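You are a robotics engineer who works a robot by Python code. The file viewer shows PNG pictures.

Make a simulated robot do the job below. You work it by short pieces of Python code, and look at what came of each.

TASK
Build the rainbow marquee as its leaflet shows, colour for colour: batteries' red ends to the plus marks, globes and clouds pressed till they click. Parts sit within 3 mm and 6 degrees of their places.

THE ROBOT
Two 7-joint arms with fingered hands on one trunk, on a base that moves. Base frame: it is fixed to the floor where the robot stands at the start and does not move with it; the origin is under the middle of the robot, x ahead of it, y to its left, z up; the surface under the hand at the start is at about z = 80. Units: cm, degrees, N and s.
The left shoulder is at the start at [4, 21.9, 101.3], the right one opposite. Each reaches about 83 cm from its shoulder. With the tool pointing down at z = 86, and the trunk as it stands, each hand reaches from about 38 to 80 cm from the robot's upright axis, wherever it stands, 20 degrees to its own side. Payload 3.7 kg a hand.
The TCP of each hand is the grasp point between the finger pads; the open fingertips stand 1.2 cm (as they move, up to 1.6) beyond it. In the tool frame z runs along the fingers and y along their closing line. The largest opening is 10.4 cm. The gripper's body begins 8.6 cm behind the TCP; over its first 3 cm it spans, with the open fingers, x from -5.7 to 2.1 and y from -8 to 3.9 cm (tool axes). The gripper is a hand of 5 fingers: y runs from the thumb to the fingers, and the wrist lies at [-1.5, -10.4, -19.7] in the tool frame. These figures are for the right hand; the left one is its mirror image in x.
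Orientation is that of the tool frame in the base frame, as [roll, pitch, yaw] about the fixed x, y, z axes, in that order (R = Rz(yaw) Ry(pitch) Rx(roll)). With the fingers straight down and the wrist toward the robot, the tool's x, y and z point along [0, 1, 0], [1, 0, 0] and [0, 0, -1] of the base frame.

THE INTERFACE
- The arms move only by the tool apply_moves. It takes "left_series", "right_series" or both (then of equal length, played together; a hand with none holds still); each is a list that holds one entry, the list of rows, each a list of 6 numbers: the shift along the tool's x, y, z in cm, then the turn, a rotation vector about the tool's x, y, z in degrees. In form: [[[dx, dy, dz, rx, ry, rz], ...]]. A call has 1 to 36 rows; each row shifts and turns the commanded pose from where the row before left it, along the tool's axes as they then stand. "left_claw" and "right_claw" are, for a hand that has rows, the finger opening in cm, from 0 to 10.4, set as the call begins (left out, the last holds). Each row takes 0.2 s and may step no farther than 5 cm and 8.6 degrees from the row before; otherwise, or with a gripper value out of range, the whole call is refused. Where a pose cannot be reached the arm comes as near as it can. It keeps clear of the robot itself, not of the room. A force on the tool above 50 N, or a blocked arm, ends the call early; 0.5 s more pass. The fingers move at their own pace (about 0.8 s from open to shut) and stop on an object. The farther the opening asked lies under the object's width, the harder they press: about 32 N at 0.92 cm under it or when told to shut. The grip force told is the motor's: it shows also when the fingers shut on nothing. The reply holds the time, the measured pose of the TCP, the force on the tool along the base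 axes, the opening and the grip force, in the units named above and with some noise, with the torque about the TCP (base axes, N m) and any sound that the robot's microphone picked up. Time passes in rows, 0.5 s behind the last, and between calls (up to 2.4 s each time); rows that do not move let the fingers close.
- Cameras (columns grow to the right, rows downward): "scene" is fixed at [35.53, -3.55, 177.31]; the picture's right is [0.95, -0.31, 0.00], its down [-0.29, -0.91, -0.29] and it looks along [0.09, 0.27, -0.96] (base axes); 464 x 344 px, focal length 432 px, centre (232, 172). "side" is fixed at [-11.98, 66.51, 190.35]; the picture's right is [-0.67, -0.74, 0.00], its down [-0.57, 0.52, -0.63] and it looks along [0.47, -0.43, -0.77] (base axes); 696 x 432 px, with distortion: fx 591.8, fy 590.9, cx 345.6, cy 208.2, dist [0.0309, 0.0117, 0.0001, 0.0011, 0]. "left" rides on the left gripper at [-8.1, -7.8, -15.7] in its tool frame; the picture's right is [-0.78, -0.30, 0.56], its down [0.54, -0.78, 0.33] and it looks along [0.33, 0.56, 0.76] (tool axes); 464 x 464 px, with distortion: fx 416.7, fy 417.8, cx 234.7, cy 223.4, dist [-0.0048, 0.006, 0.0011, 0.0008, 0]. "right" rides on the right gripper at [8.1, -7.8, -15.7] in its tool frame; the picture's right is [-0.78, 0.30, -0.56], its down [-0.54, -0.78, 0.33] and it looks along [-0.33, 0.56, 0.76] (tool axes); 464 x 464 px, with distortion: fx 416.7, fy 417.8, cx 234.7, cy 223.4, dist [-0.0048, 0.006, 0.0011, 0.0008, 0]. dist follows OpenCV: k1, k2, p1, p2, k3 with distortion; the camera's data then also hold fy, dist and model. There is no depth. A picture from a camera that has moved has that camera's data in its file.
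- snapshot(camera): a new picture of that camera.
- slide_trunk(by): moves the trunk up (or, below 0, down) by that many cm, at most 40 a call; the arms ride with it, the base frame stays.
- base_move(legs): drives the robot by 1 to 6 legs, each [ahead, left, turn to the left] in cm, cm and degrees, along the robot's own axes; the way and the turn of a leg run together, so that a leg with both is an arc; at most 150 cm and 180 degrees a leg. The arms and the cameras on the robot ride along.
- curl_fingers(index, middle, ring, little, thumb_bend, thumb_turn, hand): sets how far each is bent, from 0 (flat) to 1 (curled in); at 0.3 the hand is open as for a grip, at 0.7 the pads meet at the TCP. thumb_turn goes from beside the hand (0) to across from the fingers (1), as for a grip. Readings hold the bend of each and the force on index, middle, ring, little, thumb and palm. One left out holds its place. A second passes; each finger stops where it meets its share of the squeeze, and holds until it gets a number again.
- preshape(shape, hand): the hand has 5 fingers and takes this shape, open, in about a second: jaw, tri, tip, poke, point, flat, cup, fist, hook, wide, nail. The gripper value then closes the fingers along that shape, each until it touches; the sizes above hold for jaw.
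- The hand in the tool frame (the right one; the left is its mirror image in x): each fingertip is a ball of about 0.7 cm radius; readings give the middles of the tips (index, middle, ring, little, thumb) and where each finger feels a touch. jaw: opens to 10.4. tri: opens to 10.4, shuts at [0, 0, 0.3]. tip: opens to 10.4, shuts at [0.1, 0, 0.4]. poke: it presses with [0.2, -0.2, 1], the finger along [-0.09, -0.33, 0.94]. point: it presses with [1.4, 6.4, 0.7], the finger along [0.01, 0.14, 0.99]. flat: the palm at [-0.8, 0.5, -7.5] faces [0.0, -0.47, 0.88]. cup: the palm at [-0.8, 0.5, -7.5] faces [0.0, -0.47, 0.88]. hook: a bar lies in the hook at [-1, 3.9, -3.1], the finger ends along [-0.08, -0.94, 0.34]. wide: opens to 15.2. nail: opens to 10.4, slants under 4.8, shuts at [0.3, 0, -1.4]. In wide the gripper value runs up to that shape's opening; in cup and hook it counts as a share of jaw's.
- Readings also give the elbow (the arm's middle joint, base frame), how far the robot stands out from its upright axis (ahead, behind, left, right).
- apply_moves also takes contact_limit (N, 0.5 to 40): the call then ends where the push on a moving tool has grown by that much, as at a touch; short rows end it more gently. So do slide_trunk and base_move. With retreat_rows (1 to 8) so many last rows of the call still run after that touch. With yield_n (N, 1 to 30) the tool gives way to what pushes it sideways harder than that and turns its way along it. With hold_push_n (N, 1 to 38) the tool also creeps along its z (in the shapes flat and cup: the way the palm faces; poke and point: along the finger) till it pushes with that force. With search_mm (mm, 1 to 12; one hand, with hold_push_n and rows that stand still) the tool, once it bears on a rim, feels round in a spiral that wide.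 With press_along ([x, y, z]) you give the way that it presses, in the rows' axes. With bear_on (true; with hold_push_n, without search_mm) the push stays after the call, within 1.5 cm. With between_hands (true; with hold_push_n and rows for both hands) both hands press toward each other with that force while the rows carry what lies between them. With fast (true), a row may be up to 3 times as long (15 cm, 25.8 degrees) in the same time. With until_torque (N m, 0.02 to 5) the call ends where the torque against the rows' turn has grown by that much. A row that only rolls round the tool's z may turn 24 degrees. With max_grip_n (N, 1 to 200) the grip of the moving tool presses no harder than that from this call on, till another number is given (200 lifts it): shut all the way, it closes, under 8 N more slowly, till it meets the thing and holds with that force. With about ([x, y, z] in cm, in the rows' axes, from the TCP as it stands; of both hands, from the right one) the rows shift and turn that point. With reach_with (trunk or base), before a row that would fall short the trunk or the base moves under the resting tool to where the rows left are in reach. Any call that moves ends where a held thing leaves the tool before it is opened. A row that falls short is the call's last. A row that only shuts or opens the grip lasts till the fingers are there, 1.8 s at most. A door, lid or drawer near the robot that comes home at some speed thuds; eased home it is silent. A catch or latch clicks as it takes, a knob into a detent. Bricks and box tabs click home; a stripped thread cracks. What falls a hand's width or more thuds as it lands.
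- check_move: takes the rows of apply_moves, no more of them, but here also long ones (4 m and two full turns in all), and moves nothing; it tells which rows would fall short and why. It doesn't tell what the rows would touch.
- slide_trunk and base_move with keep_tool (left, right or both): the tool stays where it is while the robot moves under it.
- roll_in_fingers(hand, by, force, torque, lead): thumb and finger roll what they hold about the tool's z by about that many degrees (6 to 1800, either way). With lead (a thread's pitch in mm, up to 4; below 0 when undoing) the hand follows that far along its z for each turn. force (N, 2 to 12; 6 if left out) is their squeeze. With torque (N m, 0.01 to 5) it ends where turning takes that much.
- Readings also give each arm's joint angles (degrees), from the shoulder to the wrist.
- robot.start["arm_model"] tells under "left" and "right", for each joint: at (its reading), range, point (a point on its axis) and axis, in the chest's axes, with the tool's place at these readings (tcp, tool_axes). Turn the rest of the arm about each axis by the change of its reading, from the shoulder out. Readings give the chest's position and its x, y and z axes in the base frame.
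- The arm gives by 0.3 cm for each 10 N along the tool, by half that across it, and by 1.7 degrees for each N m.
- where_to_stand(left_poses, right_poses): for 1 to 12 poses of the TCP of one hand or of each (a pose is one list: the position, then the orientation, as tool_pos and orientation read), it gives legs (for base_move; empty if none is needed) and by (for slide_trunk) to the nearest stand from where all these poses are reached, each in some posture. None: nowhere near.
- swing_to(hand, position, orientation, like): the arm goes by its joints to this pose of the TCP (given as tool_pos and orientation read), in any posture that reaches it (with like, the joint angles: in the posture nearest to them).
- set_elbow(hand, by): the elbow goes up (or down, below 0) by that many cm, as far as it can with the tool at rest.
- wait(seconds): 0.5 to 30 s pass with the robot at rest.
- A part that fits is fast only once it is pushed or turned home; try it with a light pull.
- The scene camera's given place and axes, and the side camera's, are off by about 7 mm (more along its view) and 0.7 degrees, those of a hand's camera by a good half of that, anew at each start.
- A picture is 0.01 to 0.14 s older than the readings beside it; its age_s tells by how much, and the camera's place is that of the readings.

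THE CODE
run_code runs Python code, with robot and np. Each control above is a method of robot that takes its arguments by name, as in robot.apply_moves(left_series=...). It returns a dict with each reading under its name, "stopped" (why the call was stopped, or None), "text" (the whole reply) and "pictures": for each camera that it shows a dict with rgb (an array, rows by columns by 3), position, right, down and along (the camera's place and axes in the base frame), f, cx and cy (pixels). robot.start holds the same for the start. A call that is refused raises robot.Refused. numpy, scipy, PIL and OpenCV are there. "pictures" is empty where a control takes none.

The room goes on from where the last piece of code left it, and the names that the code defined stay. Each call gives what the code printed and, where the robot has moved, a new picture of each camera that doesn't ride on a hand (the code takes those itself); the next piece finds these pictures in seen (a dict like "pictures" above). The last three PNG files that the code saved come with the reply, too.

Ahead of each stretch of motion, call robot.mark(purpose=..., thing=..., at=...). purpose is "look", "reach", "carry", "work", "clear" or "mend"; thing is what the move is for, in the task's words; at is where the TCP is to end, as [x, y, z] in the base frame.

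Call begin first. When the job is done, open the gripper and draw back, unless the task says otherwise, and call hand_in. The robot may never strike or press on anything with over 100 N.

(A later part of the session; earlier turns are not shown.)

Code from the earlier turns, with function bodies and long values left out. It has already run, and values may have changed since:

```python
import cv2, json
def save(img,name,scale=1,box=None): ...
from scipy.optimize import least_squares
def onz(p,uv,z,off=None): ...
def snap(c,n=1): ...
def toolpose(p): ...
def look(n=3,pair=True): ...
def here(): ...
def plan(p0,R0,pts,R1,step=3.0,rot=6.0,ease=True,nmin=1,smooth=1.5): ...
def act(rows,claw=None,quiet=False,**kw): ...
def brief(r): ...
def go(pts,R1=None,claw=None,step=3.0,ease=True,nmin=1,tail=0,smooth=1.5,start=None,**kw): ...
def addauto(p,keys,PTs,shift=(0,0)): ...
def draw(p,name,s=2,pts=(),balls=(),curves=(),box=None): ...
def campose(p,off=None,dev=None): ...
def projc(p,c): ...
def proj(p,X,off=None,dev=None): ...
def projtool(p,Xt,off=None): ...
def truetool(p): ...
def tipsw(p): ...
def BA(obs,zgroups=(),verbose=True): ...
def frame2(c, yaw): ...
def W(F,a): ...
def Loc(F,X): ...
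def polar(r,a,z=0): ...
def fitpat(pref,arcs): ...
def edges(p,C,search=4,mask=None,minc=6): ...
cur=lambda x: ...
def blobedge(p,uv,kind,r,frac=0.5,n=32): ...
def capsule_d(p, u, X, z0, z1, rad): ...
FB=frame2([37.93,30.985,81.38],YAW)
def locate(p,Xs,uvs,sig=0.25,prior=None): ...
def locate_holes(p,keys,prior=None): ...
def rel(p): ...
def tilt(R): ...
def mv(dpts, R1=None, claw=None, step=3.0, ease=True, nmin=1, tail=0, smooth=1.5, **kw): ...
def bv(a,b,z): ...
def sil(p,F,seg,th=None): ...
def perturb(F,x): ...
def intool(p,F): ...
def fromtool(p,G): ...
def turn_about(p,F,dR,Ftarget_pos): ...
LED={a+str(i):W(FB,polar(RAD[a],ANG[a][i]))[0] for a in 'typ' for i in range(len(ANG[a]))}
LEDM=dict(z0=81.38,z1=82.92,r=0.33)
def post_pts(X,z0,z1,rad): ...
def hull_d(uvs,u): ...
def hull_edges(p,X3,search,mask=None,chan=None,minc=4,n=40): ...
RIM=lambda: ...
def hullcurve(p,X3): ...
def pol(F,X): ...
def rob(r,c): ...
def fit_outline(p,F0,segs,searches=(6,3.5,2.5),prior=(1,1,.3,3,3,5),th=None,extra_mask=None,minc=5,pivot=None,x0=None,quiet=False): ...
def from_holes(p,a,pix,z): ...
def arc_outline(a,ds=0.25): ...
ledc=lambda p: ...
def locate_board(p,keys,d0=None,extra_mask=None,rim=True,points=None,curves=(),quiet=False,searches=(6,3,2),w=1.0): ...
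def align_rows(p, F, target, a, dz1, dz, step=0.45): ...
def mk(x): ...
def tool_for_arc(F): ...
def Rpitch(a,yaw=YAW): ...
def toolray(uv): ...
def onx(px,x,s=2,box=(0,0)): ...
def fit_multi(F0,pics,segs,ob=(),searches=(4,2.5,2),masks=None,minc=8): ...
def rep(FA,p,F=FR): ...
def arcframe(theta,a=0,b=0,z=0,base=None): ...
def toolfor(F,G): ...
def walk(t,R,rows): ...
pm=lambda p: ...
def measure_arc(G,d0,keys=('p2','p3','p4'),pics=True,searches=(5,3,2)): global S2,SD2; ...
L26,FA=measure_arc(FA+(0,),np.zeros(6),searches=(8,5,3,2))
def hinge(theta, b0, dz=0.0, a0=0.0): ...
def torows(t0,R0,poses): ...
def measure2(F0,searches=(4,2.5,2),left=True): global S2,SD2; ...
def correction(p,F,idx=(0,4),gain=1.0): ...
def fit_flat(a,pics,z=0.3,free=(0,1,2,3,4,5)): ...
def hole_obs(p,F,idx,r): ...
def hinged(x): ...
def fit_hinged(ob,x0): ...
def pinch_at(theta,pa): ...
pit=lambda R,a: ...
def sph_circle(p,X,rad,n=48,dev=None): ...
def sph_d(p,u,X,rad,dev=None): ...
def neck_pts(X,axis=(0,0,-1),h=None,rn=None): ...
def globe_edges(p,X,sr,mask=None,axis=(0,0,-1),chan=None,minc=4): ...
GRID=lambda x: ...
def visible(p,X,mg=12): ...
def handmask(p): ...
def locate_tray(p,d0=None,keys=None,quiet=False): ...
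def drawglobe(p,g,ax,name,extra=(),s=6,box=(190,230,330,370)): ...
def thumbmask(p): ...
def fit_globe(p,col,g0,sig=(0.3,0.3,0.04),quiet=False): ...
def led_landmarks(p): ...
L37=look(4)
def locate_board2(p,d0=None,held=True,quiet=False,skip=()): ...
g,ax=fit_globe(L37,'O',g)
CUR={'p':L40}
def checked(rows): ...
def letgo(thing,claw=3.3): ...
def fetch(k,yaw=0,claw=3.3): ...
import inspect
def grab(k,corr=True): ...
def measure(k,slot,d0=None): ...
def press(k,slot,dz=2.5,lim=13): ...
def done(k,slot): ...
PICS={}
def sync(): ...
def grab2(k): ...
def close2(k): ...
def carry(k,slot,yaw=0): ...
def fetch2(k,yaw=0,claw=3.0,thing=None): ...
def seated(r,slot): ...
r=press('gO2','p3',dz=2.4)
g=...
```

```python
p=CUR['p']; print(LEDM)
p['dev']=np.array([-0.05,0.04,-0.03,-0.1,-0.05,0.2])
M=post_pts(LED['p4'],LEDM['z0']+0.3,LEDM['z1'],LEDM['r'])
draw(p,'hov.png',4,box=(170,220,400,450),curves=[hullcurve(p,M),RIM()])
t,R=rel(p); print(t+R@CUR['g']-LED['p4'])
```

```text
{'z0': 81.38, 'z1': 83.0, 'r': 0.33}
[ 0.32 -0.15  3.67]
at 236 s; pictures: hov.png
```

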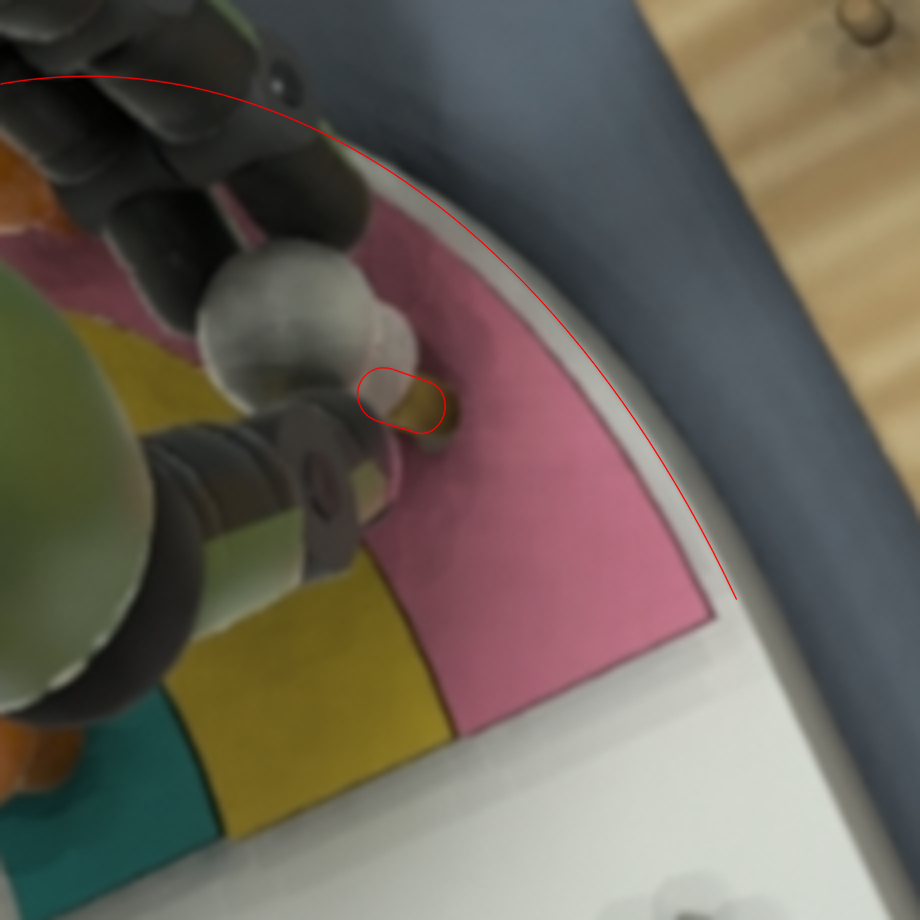

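```python
t,R=rel(p); X=t+R@CUR['g']; CUR['X']=X; CUR['mouth']=X+R@CUR['ax']*1.7
_lb=locate_board2
def locate_board2(p,d0=None,**k): p['dev']=d0.copy()
try: r=press('gW0','p4',dz=2.4)
finally: locate_board2=_lb
print(seated(r,'p4'))
```

```text
t 237.6 stop stopped in row 5 (left hand): the force on the tool changed by as much as was asked; the commanded pose now lies on the row's line, as far along as the tool got pos [43.76, 20.75, 84.91] [179.9, 0.3, 101.3] F [0.9, -0.2, 3.1] T [0.0, -0.01, 0.0] w 1.01 g 14.1 [9.6, 7.5, 0.0, 0.0, 13.7, 0.1] {'left_touch': [[-0.64, 1.04, 0.36], [0.49, 0.96, 0.23], None, None, [-0.06, -0.75, 0.3]], "left joints allow a turn about the tool's z of": [240.0, -30.0], 'stopped in row 5 (left hand)': "the force on the tool changed by as much as was asked; the commanded pose now lies on the row's line, as far along as the tool got"}
heard None
globe in tool [-0.03  0.22  0.24] tilt [-3.7 -2.5] n 30 15 med 0.24
centre [43.87 20.96 84.69] err [0.15 0.26]
off across the view 1.0
False
at 238 s; pictures: scene, side, seat.png
```

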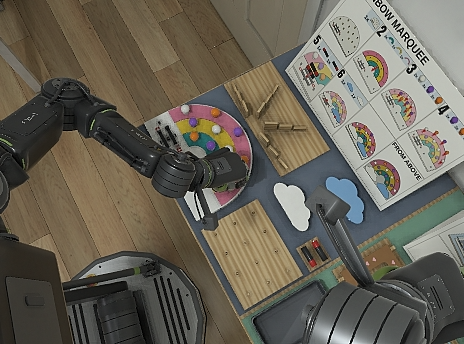

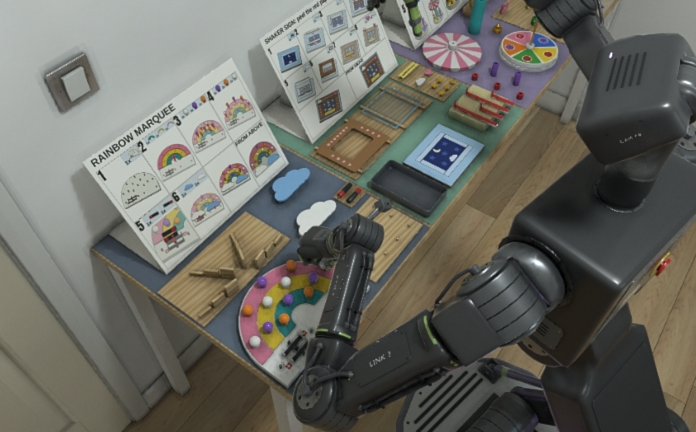

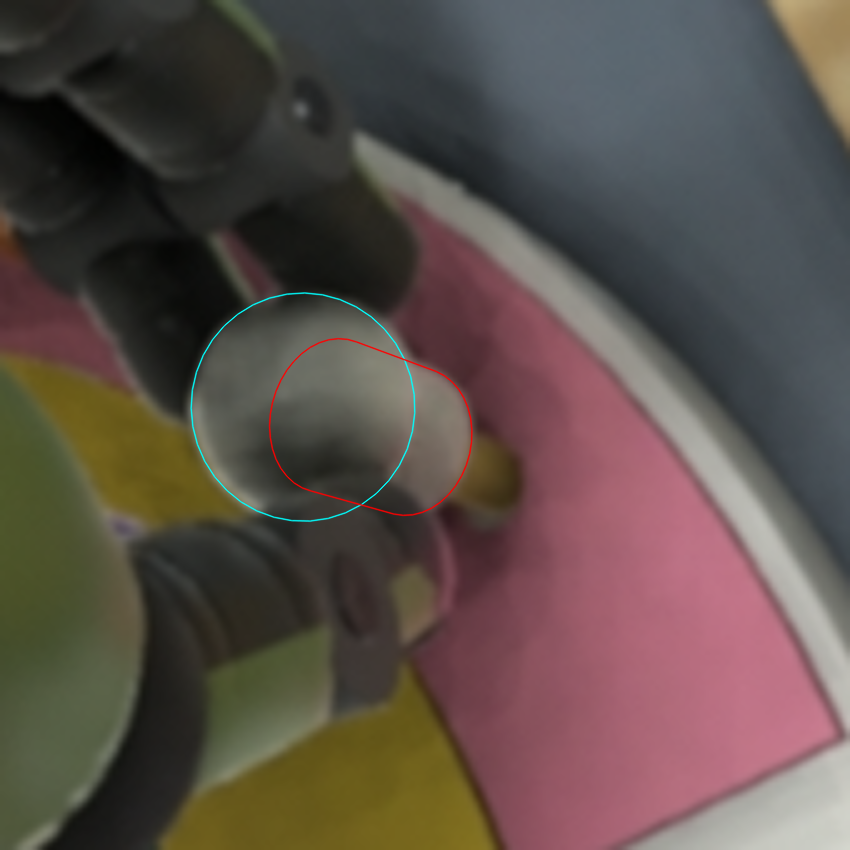

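```python
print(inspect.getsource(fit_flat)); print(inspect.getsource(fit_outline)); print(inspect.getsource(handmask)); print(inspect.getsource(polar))
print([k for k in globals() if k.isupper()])
save(PICS['y3']['rgb'],'a.png',2); save(CUR['p']['rgb'],'b.png',2)
```

```text
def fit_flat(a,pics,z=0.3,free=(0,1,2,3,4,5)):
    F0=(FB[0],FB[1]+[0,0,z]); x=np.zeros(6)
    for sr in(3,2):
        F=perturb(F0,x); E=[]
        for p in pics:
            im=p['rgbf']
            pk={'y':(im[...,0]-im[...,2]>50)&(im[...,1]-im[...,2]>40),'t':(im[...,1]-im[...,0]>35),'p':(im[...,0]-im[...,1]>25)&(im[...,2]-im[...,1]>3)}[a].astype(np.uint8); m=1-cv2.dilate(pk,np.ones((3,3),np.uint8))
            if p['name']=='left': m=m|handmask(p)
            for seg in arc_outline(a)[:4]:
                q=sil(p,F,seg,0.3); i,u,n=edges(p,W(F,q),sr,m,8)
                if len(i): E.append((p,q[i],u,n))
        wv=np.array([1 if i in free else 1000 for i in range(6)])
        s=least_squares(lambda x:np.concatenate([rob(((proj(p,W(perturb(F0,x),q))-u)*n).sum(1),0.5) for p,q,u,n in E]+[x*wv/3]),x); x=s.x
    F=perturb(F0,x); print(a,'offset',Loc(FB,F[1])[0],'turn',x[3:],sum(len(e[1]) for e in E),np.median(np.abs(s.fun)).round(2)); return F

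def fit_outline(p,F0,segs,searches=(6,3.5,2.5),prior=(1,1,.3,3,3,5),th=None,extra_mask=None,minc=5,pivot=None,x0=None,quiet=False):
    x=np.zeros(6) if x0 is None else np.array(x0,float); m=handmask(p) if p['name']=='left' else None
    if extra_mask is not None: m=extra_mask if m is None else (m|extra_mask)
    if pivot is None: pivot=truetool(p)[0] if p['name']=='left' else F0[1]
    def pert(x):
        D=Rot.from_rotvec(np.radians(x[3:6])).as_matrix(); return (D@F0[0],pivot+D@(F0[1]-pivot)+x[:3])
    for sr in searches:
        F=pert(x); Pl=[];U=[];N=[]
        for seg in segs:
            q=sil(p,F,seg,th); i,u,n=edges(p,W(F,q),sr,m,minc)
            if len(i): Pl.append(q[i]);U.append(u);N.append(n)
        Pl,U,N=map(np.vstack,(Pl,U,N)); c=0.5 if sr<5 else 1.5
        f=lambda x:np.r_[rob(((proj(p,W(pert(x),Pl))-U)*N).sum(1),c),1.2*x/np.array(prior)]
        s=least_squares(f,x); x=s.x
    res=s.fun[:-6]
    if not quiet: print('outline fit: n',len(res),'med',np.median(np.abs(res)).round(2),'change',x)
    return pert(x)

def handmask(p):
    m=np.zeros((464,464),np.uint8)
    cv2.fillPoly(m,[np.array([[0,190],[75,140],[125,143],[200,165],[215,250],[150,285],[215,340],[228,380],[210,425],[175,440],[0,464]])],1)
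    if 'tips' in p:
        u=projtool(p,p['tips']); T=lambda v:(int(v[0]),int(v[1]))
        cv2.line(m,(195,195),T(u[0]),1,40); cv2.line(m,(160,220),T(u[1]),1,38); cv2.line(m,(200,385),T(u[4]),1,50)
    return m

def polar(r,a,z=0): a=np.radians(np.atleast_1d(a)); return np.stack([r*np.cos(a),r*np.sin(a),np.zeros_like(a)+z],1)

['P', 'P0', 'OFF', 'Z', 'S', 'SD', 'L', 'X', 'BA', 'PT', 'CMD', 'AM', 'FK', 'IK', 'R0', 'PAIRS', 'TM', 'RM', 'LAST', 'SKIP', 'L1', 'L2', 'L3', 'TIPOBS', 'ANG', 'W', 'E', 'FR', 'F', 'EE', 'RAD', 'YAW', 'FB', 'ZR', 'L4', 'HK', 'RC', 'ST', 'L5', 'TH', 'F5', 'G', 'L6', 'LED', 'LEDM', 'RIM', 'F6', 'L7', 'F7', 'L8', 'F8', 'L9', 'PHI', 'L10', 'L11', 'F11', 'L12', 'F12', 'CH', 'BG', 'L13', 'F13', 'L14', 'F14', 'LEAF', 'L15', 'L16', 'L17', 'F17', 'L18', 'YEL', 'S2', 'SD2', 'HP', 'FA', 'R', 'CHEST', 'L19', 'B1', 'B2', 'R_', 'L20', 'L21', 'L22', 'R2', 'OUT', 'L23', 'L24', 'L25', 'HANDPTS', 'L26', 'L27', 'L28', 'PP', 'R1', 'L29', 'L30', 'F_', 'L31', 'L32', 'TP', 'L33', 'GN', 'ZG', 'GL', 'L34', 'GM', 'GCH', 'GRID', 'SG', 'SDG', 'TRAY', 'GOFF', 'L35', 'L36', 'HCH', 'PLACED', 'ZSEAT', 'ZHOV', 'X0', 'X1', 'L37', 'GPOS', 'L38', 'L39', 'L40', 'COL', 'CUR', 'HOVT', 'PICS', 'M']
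at 238 s; pictures: a.png, b.png
```

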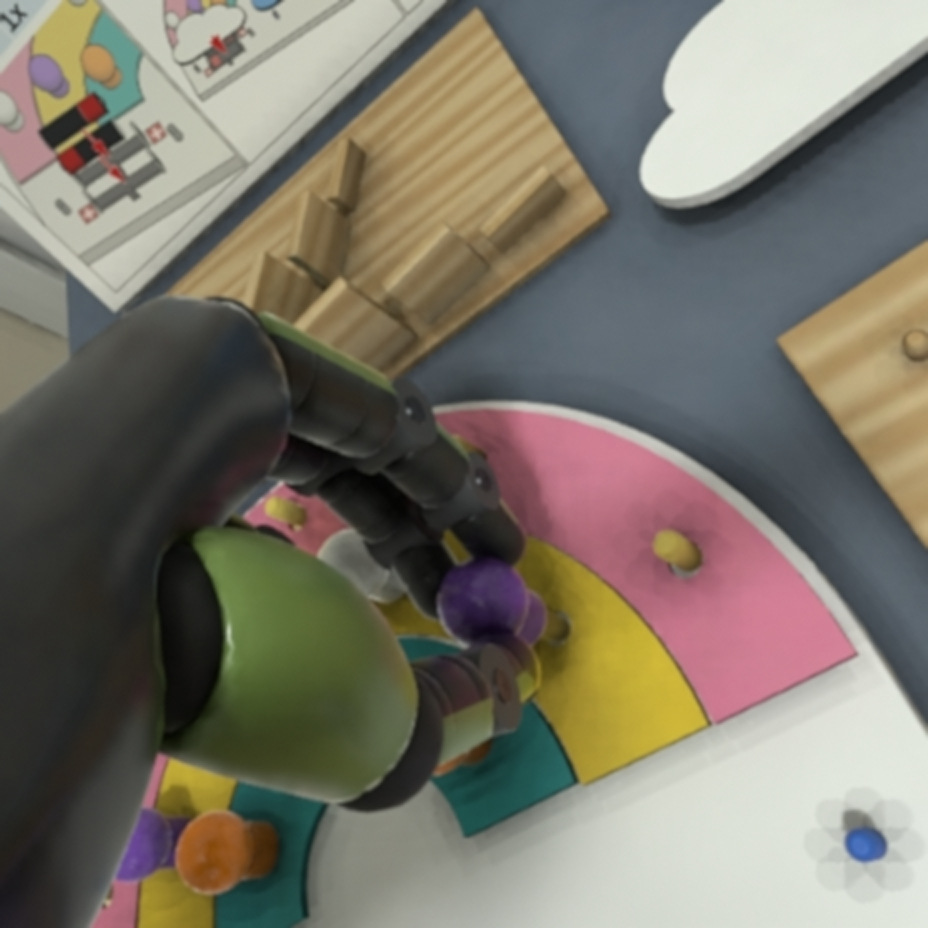

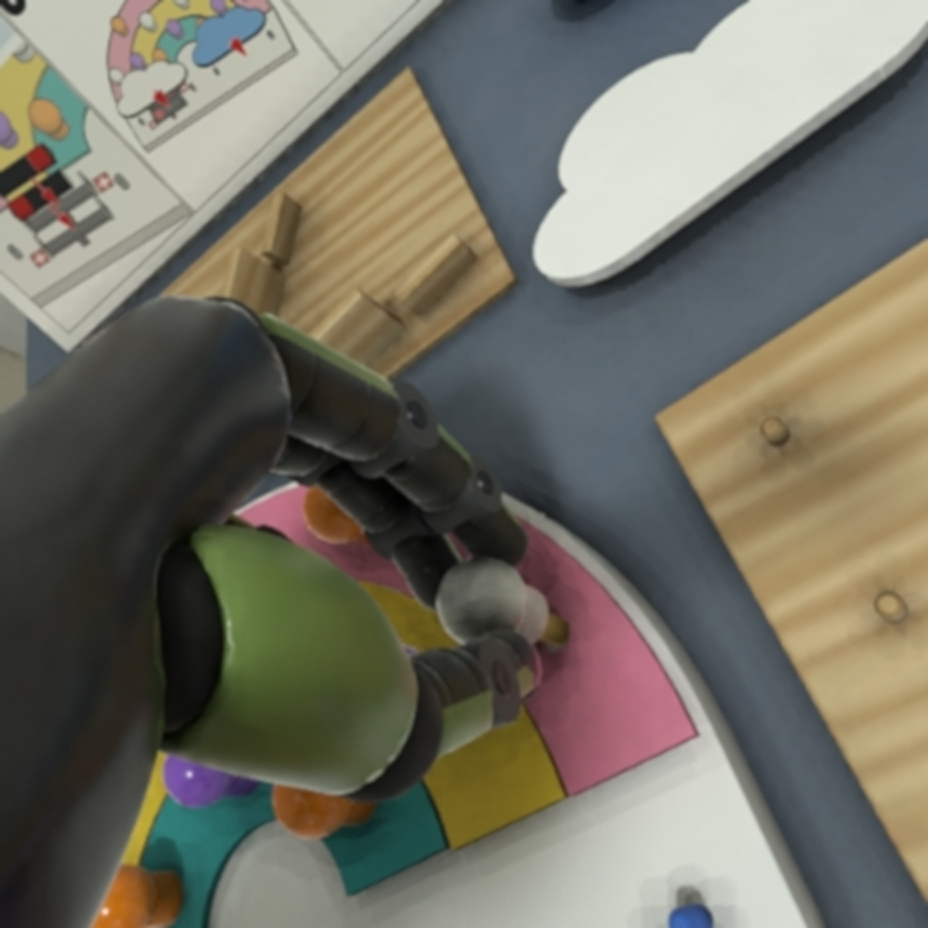

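```python
def transfer(ref,curves,z,mask,sr=3,minc=8):
    out=[]
    for C in curves:
        i,u,n=edges(ref,C,sr,mask,minc)
        if len(i)<6: continue
        X=np.array([onz(ref,uv,z) for uv in u]).reshape(-1,3)
        # smooth: offset from the model curve as a straight function of the index
        D=X-C[i]; A=np.c_[np.ones(len(i)),i]
        co=np.array([least_squares(lambda c:rob(A@c-D[:,j],0.02),np.zeros(2)).x for j in range(3)]).T
        idx=np.arange(i.min(),i.max()+1); out.append(C[idx]+np.c_[np.ones(len(idx)),idx]@co)
    return out
def fit_dev(p,curves,d0,mask,srs=(4,2.5,2),minc=8,sig=(.12,.25),quiet=False):
    p['dev']=np.array(d0,float)
    for sr in srs:
        E=[(C,)+edges(p,C,sr,mask,minc) for C in curves]; E=[e for e in E if len(e[1])]
        f=lambda x:np.r_[rob(np.concatenate([((proj(p,C[i],dev=x)-u)*n).sum(1) for C,i,u,n in E]),0.5 if sr<3.5 else 1.5),1.2*(x-d0)/np.array([sig[0]]*3+[sig[1]]*3)]
        s=least_squares(f,p['dev']); p['dev']=s.x
    if not quiet: print('dev',s.x,'n',[len(e[1]) for e in E],'med',np.median(np.abs(s.fun[:-6])).round(2))
ref=PICS['y3']; cs=[]
Ft=(FB[0],FB[1]+[0,0,0.3])
for a in 'pyt':
    for seg in arc_outline(a)[:4]: cs.append(W(Ft,seg))
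print([ (len(c),np.round(Loc(FB,c[[0,-1]]),1).tolist()) for c in cs])
m=handmask(ref); cv2.circle(m,(250,305),38,1,-1); cv2.circle(m,(112,425),35,1,-1)
CS=transfer(ref,cs,81.68,m)
p=CUR['p']; m=handmask(p); cv2.circle(m,(250,305),38,1,-1); cv2.circle(m,(160,400),30,1,-1); cv2.circle(m,(70,445),30,1,-1);cv2.circle(m,(165,255),25,1,-1)
fit_dev(p,CS,np.array([-0.05,0.04,-0.03,-0.1,-0.05,0.2]),m)
g,ax=fit_globe(p,'W',np.r_[CUR['g'][:2],0.24],sig=(.3,.3,.04)); t,R=rel(p); X=t+R@g; mo=X+R@ax*1.7
print(X-LED['p4'],mo-LED['p4'])
draw(p,'hov.png',4,box=(170,220,400,450),curves=[hullcurve(p,M),RIM(),hullcurve(p,neck_pts(X,R@ax))]+CS,balls=[(X,1.02)])
```

```text
0, -0.1, 0.3], [-1.0, -0.1, 0.3], [-1.0, -0.1, 0.3], [-1.0, -0.2, 0.3], [-1.0, -0.2, 0.3], [-1.0, -0.2, 0.3], [-1.0, -0.3, 0.3], [-0.9, -0.3, 0.3], [-0.9, -0.3, 0.3], [-0.9, -0.4, 0.3], [-0.9, -0.4, 0.3], [-0.9, -0.5, 0.3], [-0.9, -0.5, 0.3], [-0.9, -0.5, 0.3], [-0.8, -0.6, 0.3], [-0.8, -0.6, 0.3], [-0.8, -0.6, 0.3], [-0.8, -0.6, 0.3], [-0.7, -0.7, 0.3], [-0.7, -0.7, 0.3], [-0.7, -0.7, 0.3], [-0.7, -0.8, 0.3], [-0.6, -0.8, 0.3], [-0.6, -0.8, 0.3], [-0.6, -0.8, 0.3], [-0.5, -0.8, 0.3], [-0.5, -0.9, 0.3], [-0.5, -0.9, 0.3], [-0.4, -0.9, 0.3], [-0.4, -0.9, 0.3], [-0.4, -0.9, 0.3], [-0.3, -0.9, 0.3], [-0.3, -1.0, 0.3], [-0.3, -1.0, 0.3], [-0.2, -1.0, 0.3], [-0.2, -1.0, 0.3], [-0.2, -1.0, 0.3], [-0.1, -1.0, 0.3], [-0.1, -1.0, 0.3], [-0.0, -1.0, 0.3], [0.0, -1.0, 0.3], [0.0, -1.0, 0.3], [0.1, -1.0, 0.3], [0.1, -1.0, 0.3], [0.2, -1.0, 0.3], [0.2, -1.0, 0.3], [0.2, -1.0, 0.3], [0.3, -1.0, 0.3], [0.3, -1.0, 0.3], [0.3, -0.9, 0.3], [0.4, -0.9, 0.3], [0.4, -0.9, 0.3], [0.4, -0.9, 0.3], [0.5, -0.9, 0.3], [0.5, -0.9, 0.3], [0.5, -0.8, 0.3], [0.6, -0.8, 0.3], [0.6, -0.8, 0.3], [0.6, -0.8, 0.3], [0.7, -0.8, 0.3], [0.7, -0.7, 0.3], [0.7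, -0.7, 0.3], [0.7, -0.7, 0.3], [0.8, -0.6, 0.3], [0.8, -0.6, 0.3], [0.8, -0.6, 0.3], [0.8, -0.6, 0.3], [0.9, -0.5, 0.3], [0.9, -0.5, 0.3], [0.9, -0.5, 0.3], [0.9, -0.4, 0.3], [0.9, -0.4, 0.3], [0.9, -0.3, 0.3], [0.9, -0.3, 0.3], [1.0, -0.3, 0.3], [1.0, -0.2, 0.3], [1.0, -0.2, 0.3], [1.0, -0.2, 0.3], [1.0, -0.1, 0.3], [1.0, -0.1, 0.3], [1.0, -0.1, 0.3]]]), (2, [[[6.8, 0.0, 0.3], [7.0, 0.0, 0.3], [7.2, 0.0, 0.3], [7.4, 0.0, 0.3], [7.7, 0.0, 0.3], [7.9, 0.0, 0.3], [8.1, 0.0, 0.3], [8.3, 0.0, 0.3], [8.5, 0.0, 0.3], [8.8, 0.0, 0.3], [9.0, 0.0, 0.3], [9.2, 0.0, 0.3], [9.4, 0.0, 0.3], [9.6, 0.0, 0.3]], [[0.0, -1.0, 0.3], [0.0, -1.0, 0.3], [0.0, -1.0, 0.3], [0.0, -1.0, 0.3], [0.0, -1.0, 0.3], [0.0, -1.0, 0.3], [0.0, -1.0, 0.3], [0.0, -1.0, 0.3], [0.0, -1.0, 0.3], [0.0, -1.0, 0.3], [0.0, -1.0, 0.3], [0.0, -1.0, 0.3], [0.0, -1.0, 0.3], [0.0, -1.0, 0.3]]]), (2, [[[-6.8, 0.0, 0.3], [-7.0, 0.0, 0.3], [-7.2, 0.0, 0.3], [-7.4, 0.0, 0.3], [-7.7, 0.0, 0.3], [-7.9, 0.0, 0.3], [-8.1, 0.0, 0.3], [-8.3, 0.0, 0.3], [-8.5, 0.0, 0.3], [-8.8, 0.0, 0.3], [-9.0, 0.0, 0.3], [-9.2, 0.0, 0.3], [-9.4, 0.0, 0.3], [-9.6, 0.0, 0.3]], [[0.0, -1.0, 0.3], [0.0, -1.0, 0.3], [0.0, -1.0, 0.3], [0.0, -1.0, 0.3], [0.0, -1.0, 0.3], [0.0, -1.0, 0.3], [0.0, -1.0, 0.3], [0.0, -1.0, 0.3], [0.0, -1.0, 0.3], [0.0, -1.0, 0.3], [0.0, -1.0, 0.3], [0.0, -1.0, 0.3], [0.0, -1.0, 0.3], [0.0, -1.0, 0.3]]]), (2, [[[6.3, 0.3, 0.3], [6.3, 0.6, 0.3], [6.3, 0.8, 0.3], [6.2, 1.1, 0.3], [6.2, 1.3, 0.3], [6.1, 1.5, 0.3], [6.1, 1.8, 0.3], [6.0, 2.0, 0.3], [5.9, 2.3, 0.3], [5.8, 2.5, 0.3], [5.7, 2.7, 0.3], [5.6, 2.9, 0.3], [5.5, 3.1, 0.3], [5.4, 3.4, 0.3], [5.2, 3.6, 0.3], [5.1, 3.8, 0.3], [4.9, 4.0, 0.3], [4.8, 4.1, 0.3], [4.6, 4.3, 0.3], [4.4, 4.5, 0.3], [4.3, 4.7, 0.3], [4.1, 4.8, 0.3], [3.9, 5.0, 0.3], [3.7, 5.1, 0.3], [3.5, 5.3, 0.3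], [3.3, 5.4, 0.3], [3.1, 5.5, 0.3], [2.9, 5.7, 0.3], [2.6, 5.8, 0.3], [2.4, 5.9, 0.3], [2.2, 6.0, 0.3], [1.9, 6.0, 0.3], [1.7, 6.1, 0.3], [1.5, 6.2, 0.3], [1.2, 6.2, 0.3], [1.0, 6.3, 0.3], [0.7, 6.3, 0.3], [0.5, 6.3, 0.3], [0.2, 6.3, 0.3], [0.0, 6.3, 0.3], [-0.2, 6.3, 0.3], [-0.5, 6.3, 0.3], [-0.7, 6.3, 0.3], [-1.0, 6.3, 0.3], [-1.2, 6.2, 0.3], [-1.5, 6.2, 0.3], [-1.7, 6.1, 0.3], [-1.9, 6.0, 0.3], [-2.2, 6.0, 0.3], [-2.4, 5.9, 0.3], [-2.6, 5.8, 0.3], [-2.9, 5.7, 0.3], [-3.1, 5.5, 0.3], [-3.3, 5.4, 0.3], [-3.5, 5.3, 0.3], [-3.7, 5.1, 0.3], [-3.9, 5.0, 0.3], [-4.1, 4.8, 0.3], [-4.3, 4.7, 0.3], [-4.4, 4.5, 0.3], [-4.6, 4.3, 0.3], [-4.8, 4.1, 0.3], [-4.9, 4.0, 0.3], [-5.1, 3.8, 0.3], [-5.2, 3.6, 0.3], [-5.4, 3.4, 0.3], [-5.5, 3.1, 0.3], [-5.6, 2.9, 0.3], [-5.7, 2.7, 0.3], [-5.8, 2.5, 0.3], [-5.9, 2.3, 0.3], [-6.0, 2.0, 0.3], [-6.1, 1.8, 0.3], [-6.1, 1.5, 0.3], [-6.2, 1.3, 0.3], [-6.2, 1.1, 0.3], [-6.3, 0.8, 0.3], [-6.3, 0.6, 0.3], [-6.3, 0.3, 0.3]], [[1.0, 0.1, 0.3], [1.0, 0.1, 0.3], [1.0, 0.1, 0.3], [1.0, 0.2, 0.3], [1.0, 0.2, 0.3], [1.0, 0.2, 0.3], [1.0, 0.3, 0.3], [0.9, 0.3, 0.3], [0.9, 0.4, 0.3], [0.9, 0.4, 0.3], [0.9, 0.4, 0.3], [0.9, 0.5, 0.3], [0.9, 0.5, 0.3], [0.8, 0.5, 0.3], [0.8, 0.6, 0.3], [0.8, 0.6, 0.3], [0.8, 0.6, 0.3], [0.8, 0.7, 0.3], [0.7, 0.7, 0.3], [0.7, 0.7, 0.3], [0.7, 0.7, 0.3], [0.6, 0.8, 0.3], [0.6, 0.8, 0.3], [0.6, 0.8, 0.3], [0.6, 0.8, 0.3], [0.5, 0.9, 0.3], [0.5, 0.9, 0.3], [0.5, 0.9, 0.3], [0.4, 0.9, 0.3], [0.4, 0.9, 0.3], [0.3, 0.9, 0.3], [0.3, 1.0, 0.3], [0.3, 1.0, 0.3], [0.2, 1.0, 0.3], [0.2, 1.0, 0.3], [0.2, 1.0, 0.3], [0.1, 1.0, 0.3], [0.1, 1.0, 0.3], [0.0, 1.0, 0.3], [-0.0, 1.0, 0.3], [-0.0, 1.0, 0.3], [-0.1, 1.0, 0.3], [-0.1, 1.0, 0.3], [-0.2, 1.0, 0.3], [-0.2, 1.0, 0.3], [-0.2, 1.0, 0.3], [-0.3, 1.0, 0.3], [-0.3, 1.0, 0.3], [-0.3, 0.9, 0.3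], [-0.4, 0.9, 0.3], [-0.4, 0.9, 0.3], [-0.5, 0.9, 0.3], [-0.5, 0.9, 0.3], [-0.5, 0.9, 0.3], [-0.6, 0.8, 0.3], [-0.6, 0.8, 0.3], [-0.6, 0.8, 0.3], [-0.6, 0.8, 0.3], [-0.7, 0.7, 0.3], [-0.7, 0.7, 0.3], [-0.7, 0.7, 0.3], [-0.8, 0.7, 0.3], [-0.8, 0.6, 0.3], [-0.8, 0.6, 0.3], [-0.8, 0.6, 0.3], [-0.8, 0.5, 0.3], [-0.9, 0.5, 0.3], [-0.9, 0.5, 0.3], [-0.9, 0.4, 0.3], [-0.9, 0.4, 0.3], [-0.9, 0.4, 0.3], [-0.9, 0.3, 0.3], [-1.0, 0.3, 0.3], [-1.0, 0.2, 0.3], [-1.0, 0.2, 0.3], [-1.0, 0.2, 0.3], [-1.0, 0.1, 0.3], [-1.0, 0.1, 0.3], [-1.0, 0.1, 0.3]]]), (2, [[[2.9, 0.2, 0.3], [2.9, 0.4, 0.3], [2.8, 0.6, 0.3], [2.7, 0.9, 0.3], [2.7, 1.1, 0.3], [2.6, 1.4, 0.3], [2.4, 1.6, 0.3], [2.3, 1.8, 0.3], [2.1, 2.0, 0.3], [1.9, 2.1, 0.3], [1.8, 2.3, 0.3], [1.5, 2.4, 0.3], [1.3, 2.6, 0.3], [1.1, 2.7, 0.3], [0.9, 2.8, 0.3], [0.6, 2.8, 0.3], [0.4, 2.9, 0.3], [0.1, 2.9, 0.3], [-0.1, 2.9, 0.3], [-0.4, 2.9, 0.3], [-0.6, 2.8, 0.3], [-0.9, 2.8, 0.3], [-1.1, 2.7, 0.3], [-1.3, 2.6, 0.3], [-1.5, 2.4, 0.3], [-1.8, 2.3, 0.3], [-1.9, 2.1, 0.3], [-2.1, 2.0, 0.3], [-2.3, 1.8, 0.3], [-2.4, 1.6, 0.3], [-2.6, 1.4, 0.3], [-2.7, 1.1, 0.3], [-2.7, 0.9, 0.3], [-2.8, 0.6, 0.3], [-2.9, 0.4, 0.3], [-2.9, 0.2, 0.3]], [[-1.0, -0.1, 0.3], [-1.0, -0.1, 0.3], [-1.0, -0.2, 0.3], [-1.0, -0.3, 0.3], [-0.9, -0.4, 0.3], [-0.9, -0.5, 0.3], [-0.8, -0.5, 0.3], [-0.8, -0.6, 0.3], [-0.7, -0.7, 0.3], [-0.7, -0.7, 0.3], [-0.6, -0.8, 0.3], [-0.5, -0.8, 0.3], [-0.5, -0.9, 0.3], [-0.4, -0.9, 0.3], [-0.3, -1.0, 0.3], [-0.2, -1.0, 0.3], [-0.1, -1.0, 0.3], [-0.0, -1.0, 0.3], [0.0, -1.0, 0.3], [0.1, -1.0, 0.3], [0.2, -1.0, 0.3], [0.3, -1.0, 0.3], [0.4, -0.9, 0.3], [0.5, -0.9, 0.3], [0.5, -0.8, 0.3], [0.6, -0.8, 0.3], [0.7, -0.7, 0.3], [0.7, -0.7, 0.3], [0.8, -0.6, 0.3], [0.8, -0.5, 0.3], [0.9, -0.5, 0.3], [0.9, -0.4, 0.3], [1.0, -0.3, 0.3], [1.0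, -0.2, 0.3], [1.0, -0.1, 0.3], [1.0, -0.1, 0.3]]]), (2, [[[3.2, 0.0, 0.3], [3.4, 0.0, 0.3], [3.6, 0.0, 0.3], [3.8, 0.0, 0.3], [4.1, 0.0, 0.3], [4.3, 0.0, 0.3], [4.5, 0.0, 0.3], [4.7, 0.0, 0.3], [4.9, 0.0, 0.3], [5.2, 0.0, 0.3], [5.4, 0.0, 0.3], [5.6, 0.0, 0.3], [5.8, 0.0, 0.3], [6.0, 0.0, 0.3]], [[0.0, -1.0, 0.3], [0.0, -1.0, 0.3], [0.0, -1.0, 0.3], [0.0, -1.0, 0.3], [0.0, -1.0, 0.3], [0.0, -1.0, 0.3], [0.0, -1.0, 0.3], [0.0, -1.0, 0.3], [0.0, -1.0, 0.3], [0.0, -1.0, 0.3], [0.0, -1.0, 0.3], [0.0, -1.0, 0.3], [0.0, -1.0, 0.3], [0.0, -1.0, 0.3]]]), (2, [[[-3.2, 0.0, 0.3], [-3.4, 0.0, 0.3], [-3.6, 0.0, 0.3], [-3.8, 0.0, 0.3], [-4.1, 0.0, 0.3], [-4.3, 0.0, 0.3], [-4.5, 0.0, 0.3], [-4.7, 0.0, 0.3], [-4.9, 0.0, 0.3], [-5.2, 0.0, 0.3], [-5.4, 0.0, 0.3], [-5.6, 0.0, 0.3], [-5.8, 0.0, 0.3], [-6.0, 0.0, 0.3]], [[0.0, -1.0, 0.3], [0.0, -1.0, 0.3], [0.0, -1.0, 0.3], [0.0, -1.0, 0.3], [0.0, -1.0, 0.3], [0.0, -1.0, 0.3], [0.0, -1.0, 0.3], [0.0, -1.0, 0.3], [0.0, -1.0, 0.3], [0.0, -1.0, 0.3], [0.0, -1.0, 0.3], [0.0, -1.0, 0.3], [0.0, -1.0, 0.3], [0.0, -1.0, 0.3]]])]
Traceback (most recent call last):
  File "code108", line 25, in <module>
    CS=transfer(ref,cs,81.68,m)
  File "code108", line 4, in transfer
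    i,u,n=edges(ref,C,sr,mask,minc)
          ~~~~~^^^^^^^^^^^^^^^^^^^^
  File "code15", line 9, in edges
    q=uv[i]+np.outer(s,n[i])
      ~~~~~^~~~~~~~~~~~~~~~~
ValueError: operands could not be broadcast together with shapes (2,3) (33,6)
at 238 s; pictures: none, as the robot has not moved
```

```python
cs=[]
for a in 'pyt':
    for j,seg in enumerate(arc_outline(a)[:4]):
        if j==2 or (a=='p' and j==0) or (a=='t' and j==1) or (a=='y' and j==0): cs.append(W(Ft,seg[0]))
m=handmask(ref); cv2.circle(m,(250,305),38,1,-1); cv2.circle(m,(112,425),35,1,-1)
CS=transfer(ref,cs,81.68,m)
p=CUR['p']; m=handmask(p); cv2.circle(m,(250,305),38,1,-1); cv2.circle(m,(160,400),30,1,-1); cv2.circle(m,(70,445),30,1,-1);cv2.circle(m,(165,255),25,1,-1)
fit_dev(p,CS,np.array([-0.05,0.04,-0.03,-0.1,-0.05,0.2]),m)
g,ax=fit_globe(p,'W',np.r_[CUR['g'][:2],0.24],sig=(.3,.3,.04)); t,R=rel(p); X=t+R@g; mo=X+R@ax*1.7
print(X-LED['p4'],mo-LED['p4'])
draw(p,'hov.png',4,box=(150,220,400,460),curves=[hullcurve(p,M),RIM(),hullcurve(p,neck_pts(X,R@ax))]+CS,balls=[(X,1.02)])
```

```text
dev [-0.05  0.03  0.05 -0.14 -0.04  0.28] n [23, 14, 17, 10, 4, 14] med 0.42
globe in tool [-0.03  0.21  0.23] tilt [-3.6 -2.4] n 30 15 med 0.21
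[0.14 0.24 3.4 ] [0.09 0.11 1.71]
at 238 s; pictures: hov.png
```

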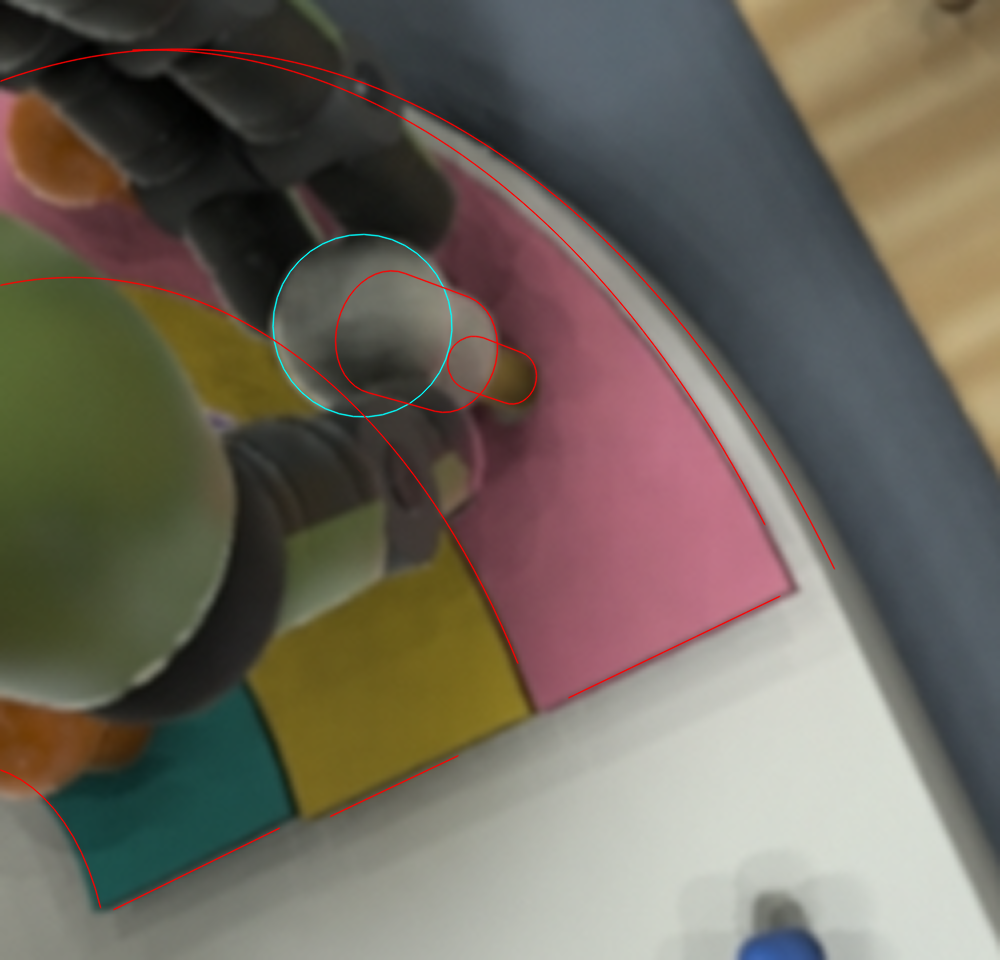

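```python
robot.mark(purpose='work',thing='white globe',at=[43.6,20.5,83.6])
r=mv([[-0.16,-0.27,0.0]],step=0.16,ease=False,quiet=True)
p=look(3); fit_dev(p,CS,CUR['p']['dev'],m); g,ax=fit_globe(p,'W',np.r_[g[:2],0.24],sig=(.3,.3,.04)); t,R=rel(p); X=t+R@g; mo=X+R@ax*1.7
print(r['left_ft_force'],X-LED['p4'],mo-LED['p4']); CUR['p']=p
if np.linalg.norm((X-LED['p4'])[:2])<0.16:
    r=mv([0,0,-1.95],step=0.33,ease=False,tail=1,contact_limit=12); print(r.get('heard'))
    p=look(3); fit_dev(p,CS,CUR['p']['dev'],m); CUR['p']=p; g,ax=fit_globe(p,'W',g,sig=(.3,.3,.1)); t,R=rel(p); X=t+R@g; CUR['Xs']=X; print(X-LED['p4'],seated(r,'p4'))
drawglobe(p,g,ax,'seat.png',s=5,box=(180,220,350,390))
```

```text
dev [ 0.05  0.15  0.13 -0.16 -0.05  0.44] n [21, 14, 14, 10, 1, 2] med 0.39
globe in tool [-0.07  0.23  0.23] tilt [-2.7 -1.8] n 34 16 med 0.23
[2.2, 0.2, -0.2] [-0.05  0.    3.15] [-0.08 -0.1   1.46]
t 240.4 stop stopped in row 7 (left hand): the force on the tool changed by as much as was asked; the commanded pose now lies on the row's line, as far along as the tool got pos [43.5, 20.56, 83.74] [179.4, 0.3, 101.5] F [-0.8, 0.1, 3.4] T [0.01, -0.01, -0.01] w 0.97 g 14.1 [10.0, 9.2, 0.0, 0.0, 14.3, 0.0] {'left_touch': [[-0.62, 0.99, 0.48], [0.61, 0.94, 0.31], None, None, [-0.06, -0.96, 0.29]], "left joints allow a turn about the tool's z of": [240.0, -40.0], 'heard': 'snap', 'stopped in row 7 (left hand)': "the force on the tool changed by as much as was asked; the commanded pose now lies on the row's line, as far along as the tool got"}
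snap
dev [ 0.03  0.09  0.11 -0.22 -0.04  0.49] n [20, 14, 17, 9, 2] med 0.46
globe in tool [-0.03  0.17  0.19] tilt [-1.4 -0.1] n 33 14 med 0.16
off across the view 0.17
[-0.03  0.02  2.29] False
at 240 s; pictures: scene, side, seat.png
```

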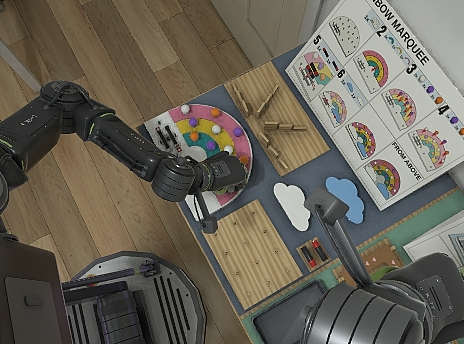

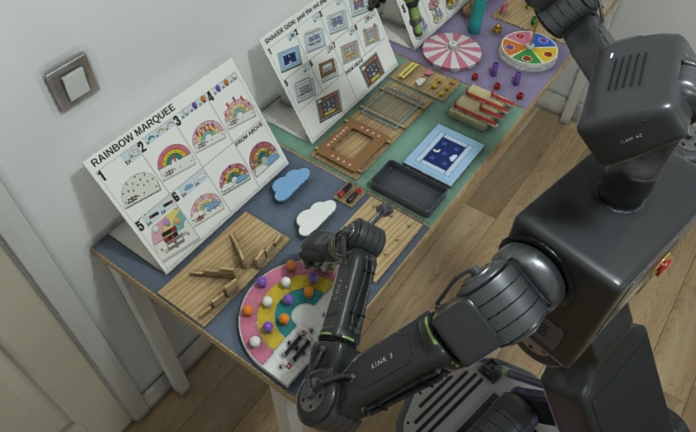

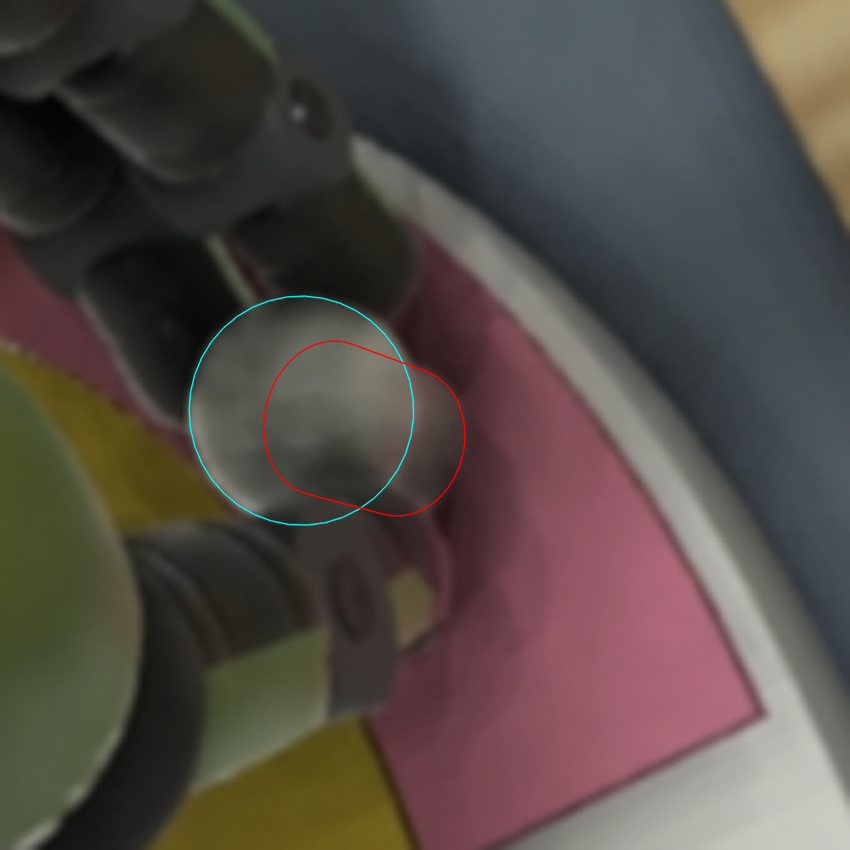

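```python
robot.mark(purpose='work',thing='white globe',at=[43.5,20.56,84.0])
r=mv([0,0,0.45],step=0.16,ease=False,tail=2); print(r.get('left_mean force'))
p=look(3); p['dev']=CUR['p']['dev'].copy(); CUR['p']=p
from PIL import Image
def crop_at(p,X,half,s):
    u=proj(p,X)[0]; im=np.clip(p['rgbf'],0,255).astype(np.uint8); box=(int(u[0]-half),int(u[1]-half),int(u[0]+half),int(u[1]+half))
    return Image.fromarray(im).crop(box).resize((2*half*s,2*half*s),Image.BICUBIC),box
HC=np.array([33.3,37,82])
names=['L23','L24','L26','L27','L28','L30','L31','L37','L32','L29','L25','L8','L7','L13','L14']
for n in names: print(n,np.round(proj(globals()[n],HC)[0]),np.round(campose(globals()[n])[1],1))
for n,q in PICS.items():
    if q['name']=='left': print(n,np.round(proj(q,HC)[0]),end='; ')
```

```text
t 241.5 stop None pos [43.45, 20.62, 84.08] [179.5, 0.3, 101.4] F [-0.5, 1.6, -2.6] T [0.0, 0.01, 0.01] w 0.96 g 13.9 [9.6, 8.5, 0.1, 0.0, 13.9, 0.0] {'left_mean force': [0.14, 0.38, -2.66], 'left_touch': [[-0.6, 1.02, 0.41], [0.54, 1.02, 0.23], None, None, [-0.13, -0.9, 0.3]], "left joints allow a turn about the tool's z of": [240.0, -40.0]}
[0.14, 0.38, -2.66]
L23 [133. 356.] [ 39.2  28.3 112.8]
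L24 [122. 342.] [ 39.2  28.2 110.9]
L26 [240. 429.] [ 36.3  20.  109.6]
L27 [245. 438.] [ 37.   20.3 109.7]
L28 [256. 426.] [ 53.8  23.7 106.5]
L30 [277. 442.] [ 59.6  24.6 101.4]
L31 [278. 472.] [ 59.   24.3 100.5]
L37 [268. 456.] [ 33.5  25.8 100.9]
L32 [278. 557.] [ 55.5  23.7 101.1]
L29 [271. 468.] [ 57.6  24.6 102.6]
L25 [121. 343.] [ 39.3  28.2 110.7]
L8 [170. 554.] [36.8 22.4 98.1]
L7 [173. 553.] [36.8 22.4 98.4]
L13 [220. 732.] [39.  22.5 98.5]
L14 [220. 731.] [39.  22.5 98.5]
hW2 [-123.  695.]; cW2 [-154.  711.]; y1 [298. 617.]; hW1 [-108.  593.]; cW1 [-140.  608.]; y2 [187. 648.]; hP3 [-79. 681.]; cP3 [-123.  699.]; y3 [105. 559.]; hW3 [-145.  613.]; cW3 [-178.  624.]; p0 [440. 430.]; hO1 [-100.  511.]; cO1 [-126.  517.]; p1 [420. 671.]; hP2 [-66. 571.]; cP2 [-105.  585.]; p2 [274. 790.]; hO2 [-133.  593.]; cO2 [-173.  608.]; p3 [127. 723.]; hW0 [-56. 487.]; lW0 [-98. 496.]; cW0 [-92. 496.]; p4 [ 56. 583.];
at 242 s; pictures: scene, side
```

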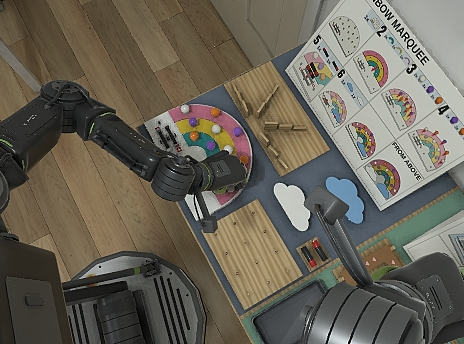

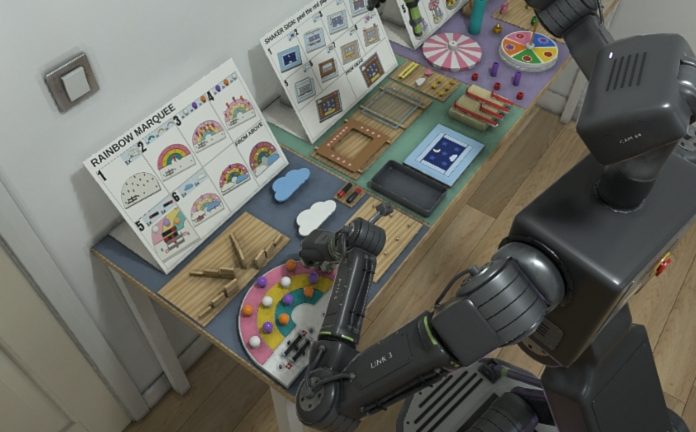

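```python
done('gW0','p4')
save(PICS['p0']['rgb'],'a.png',5,(290,290,464,464))
save(L37['rgb'],'b.png',5,(170,330,380,464))
save(L26['rgb'],'c.png',6,(160,350,330,464))
print([ (n,globals()[n].get('dev')) for n in ['L26','L27','L28','L30','L31','L37']])
```

```text
[('L26', array([ 0.05,  0.14,  0.02,  0.03, -0.02,  0.09])), ('L27', array([ 0.09,  0.08,  0.02, -0.08,  0.02,  0.09])), ('L28', array([0.12, 0.1 , 0.  , 0.  , 0.  , 0.1 ])), ('L30', array([ 0.19,  0.05, -0.02,  0.08, -0.06, -0.19])), ('L31', array([ 0.11,  0.02,  0.03,  0.06, -0.04, -0.19])), ('L37', array([ 0.01,  0.13,  0.1 , -0.13, -0.11, -0.04]))]
at 242 s; pictures: a.png, b.png, c.png
```

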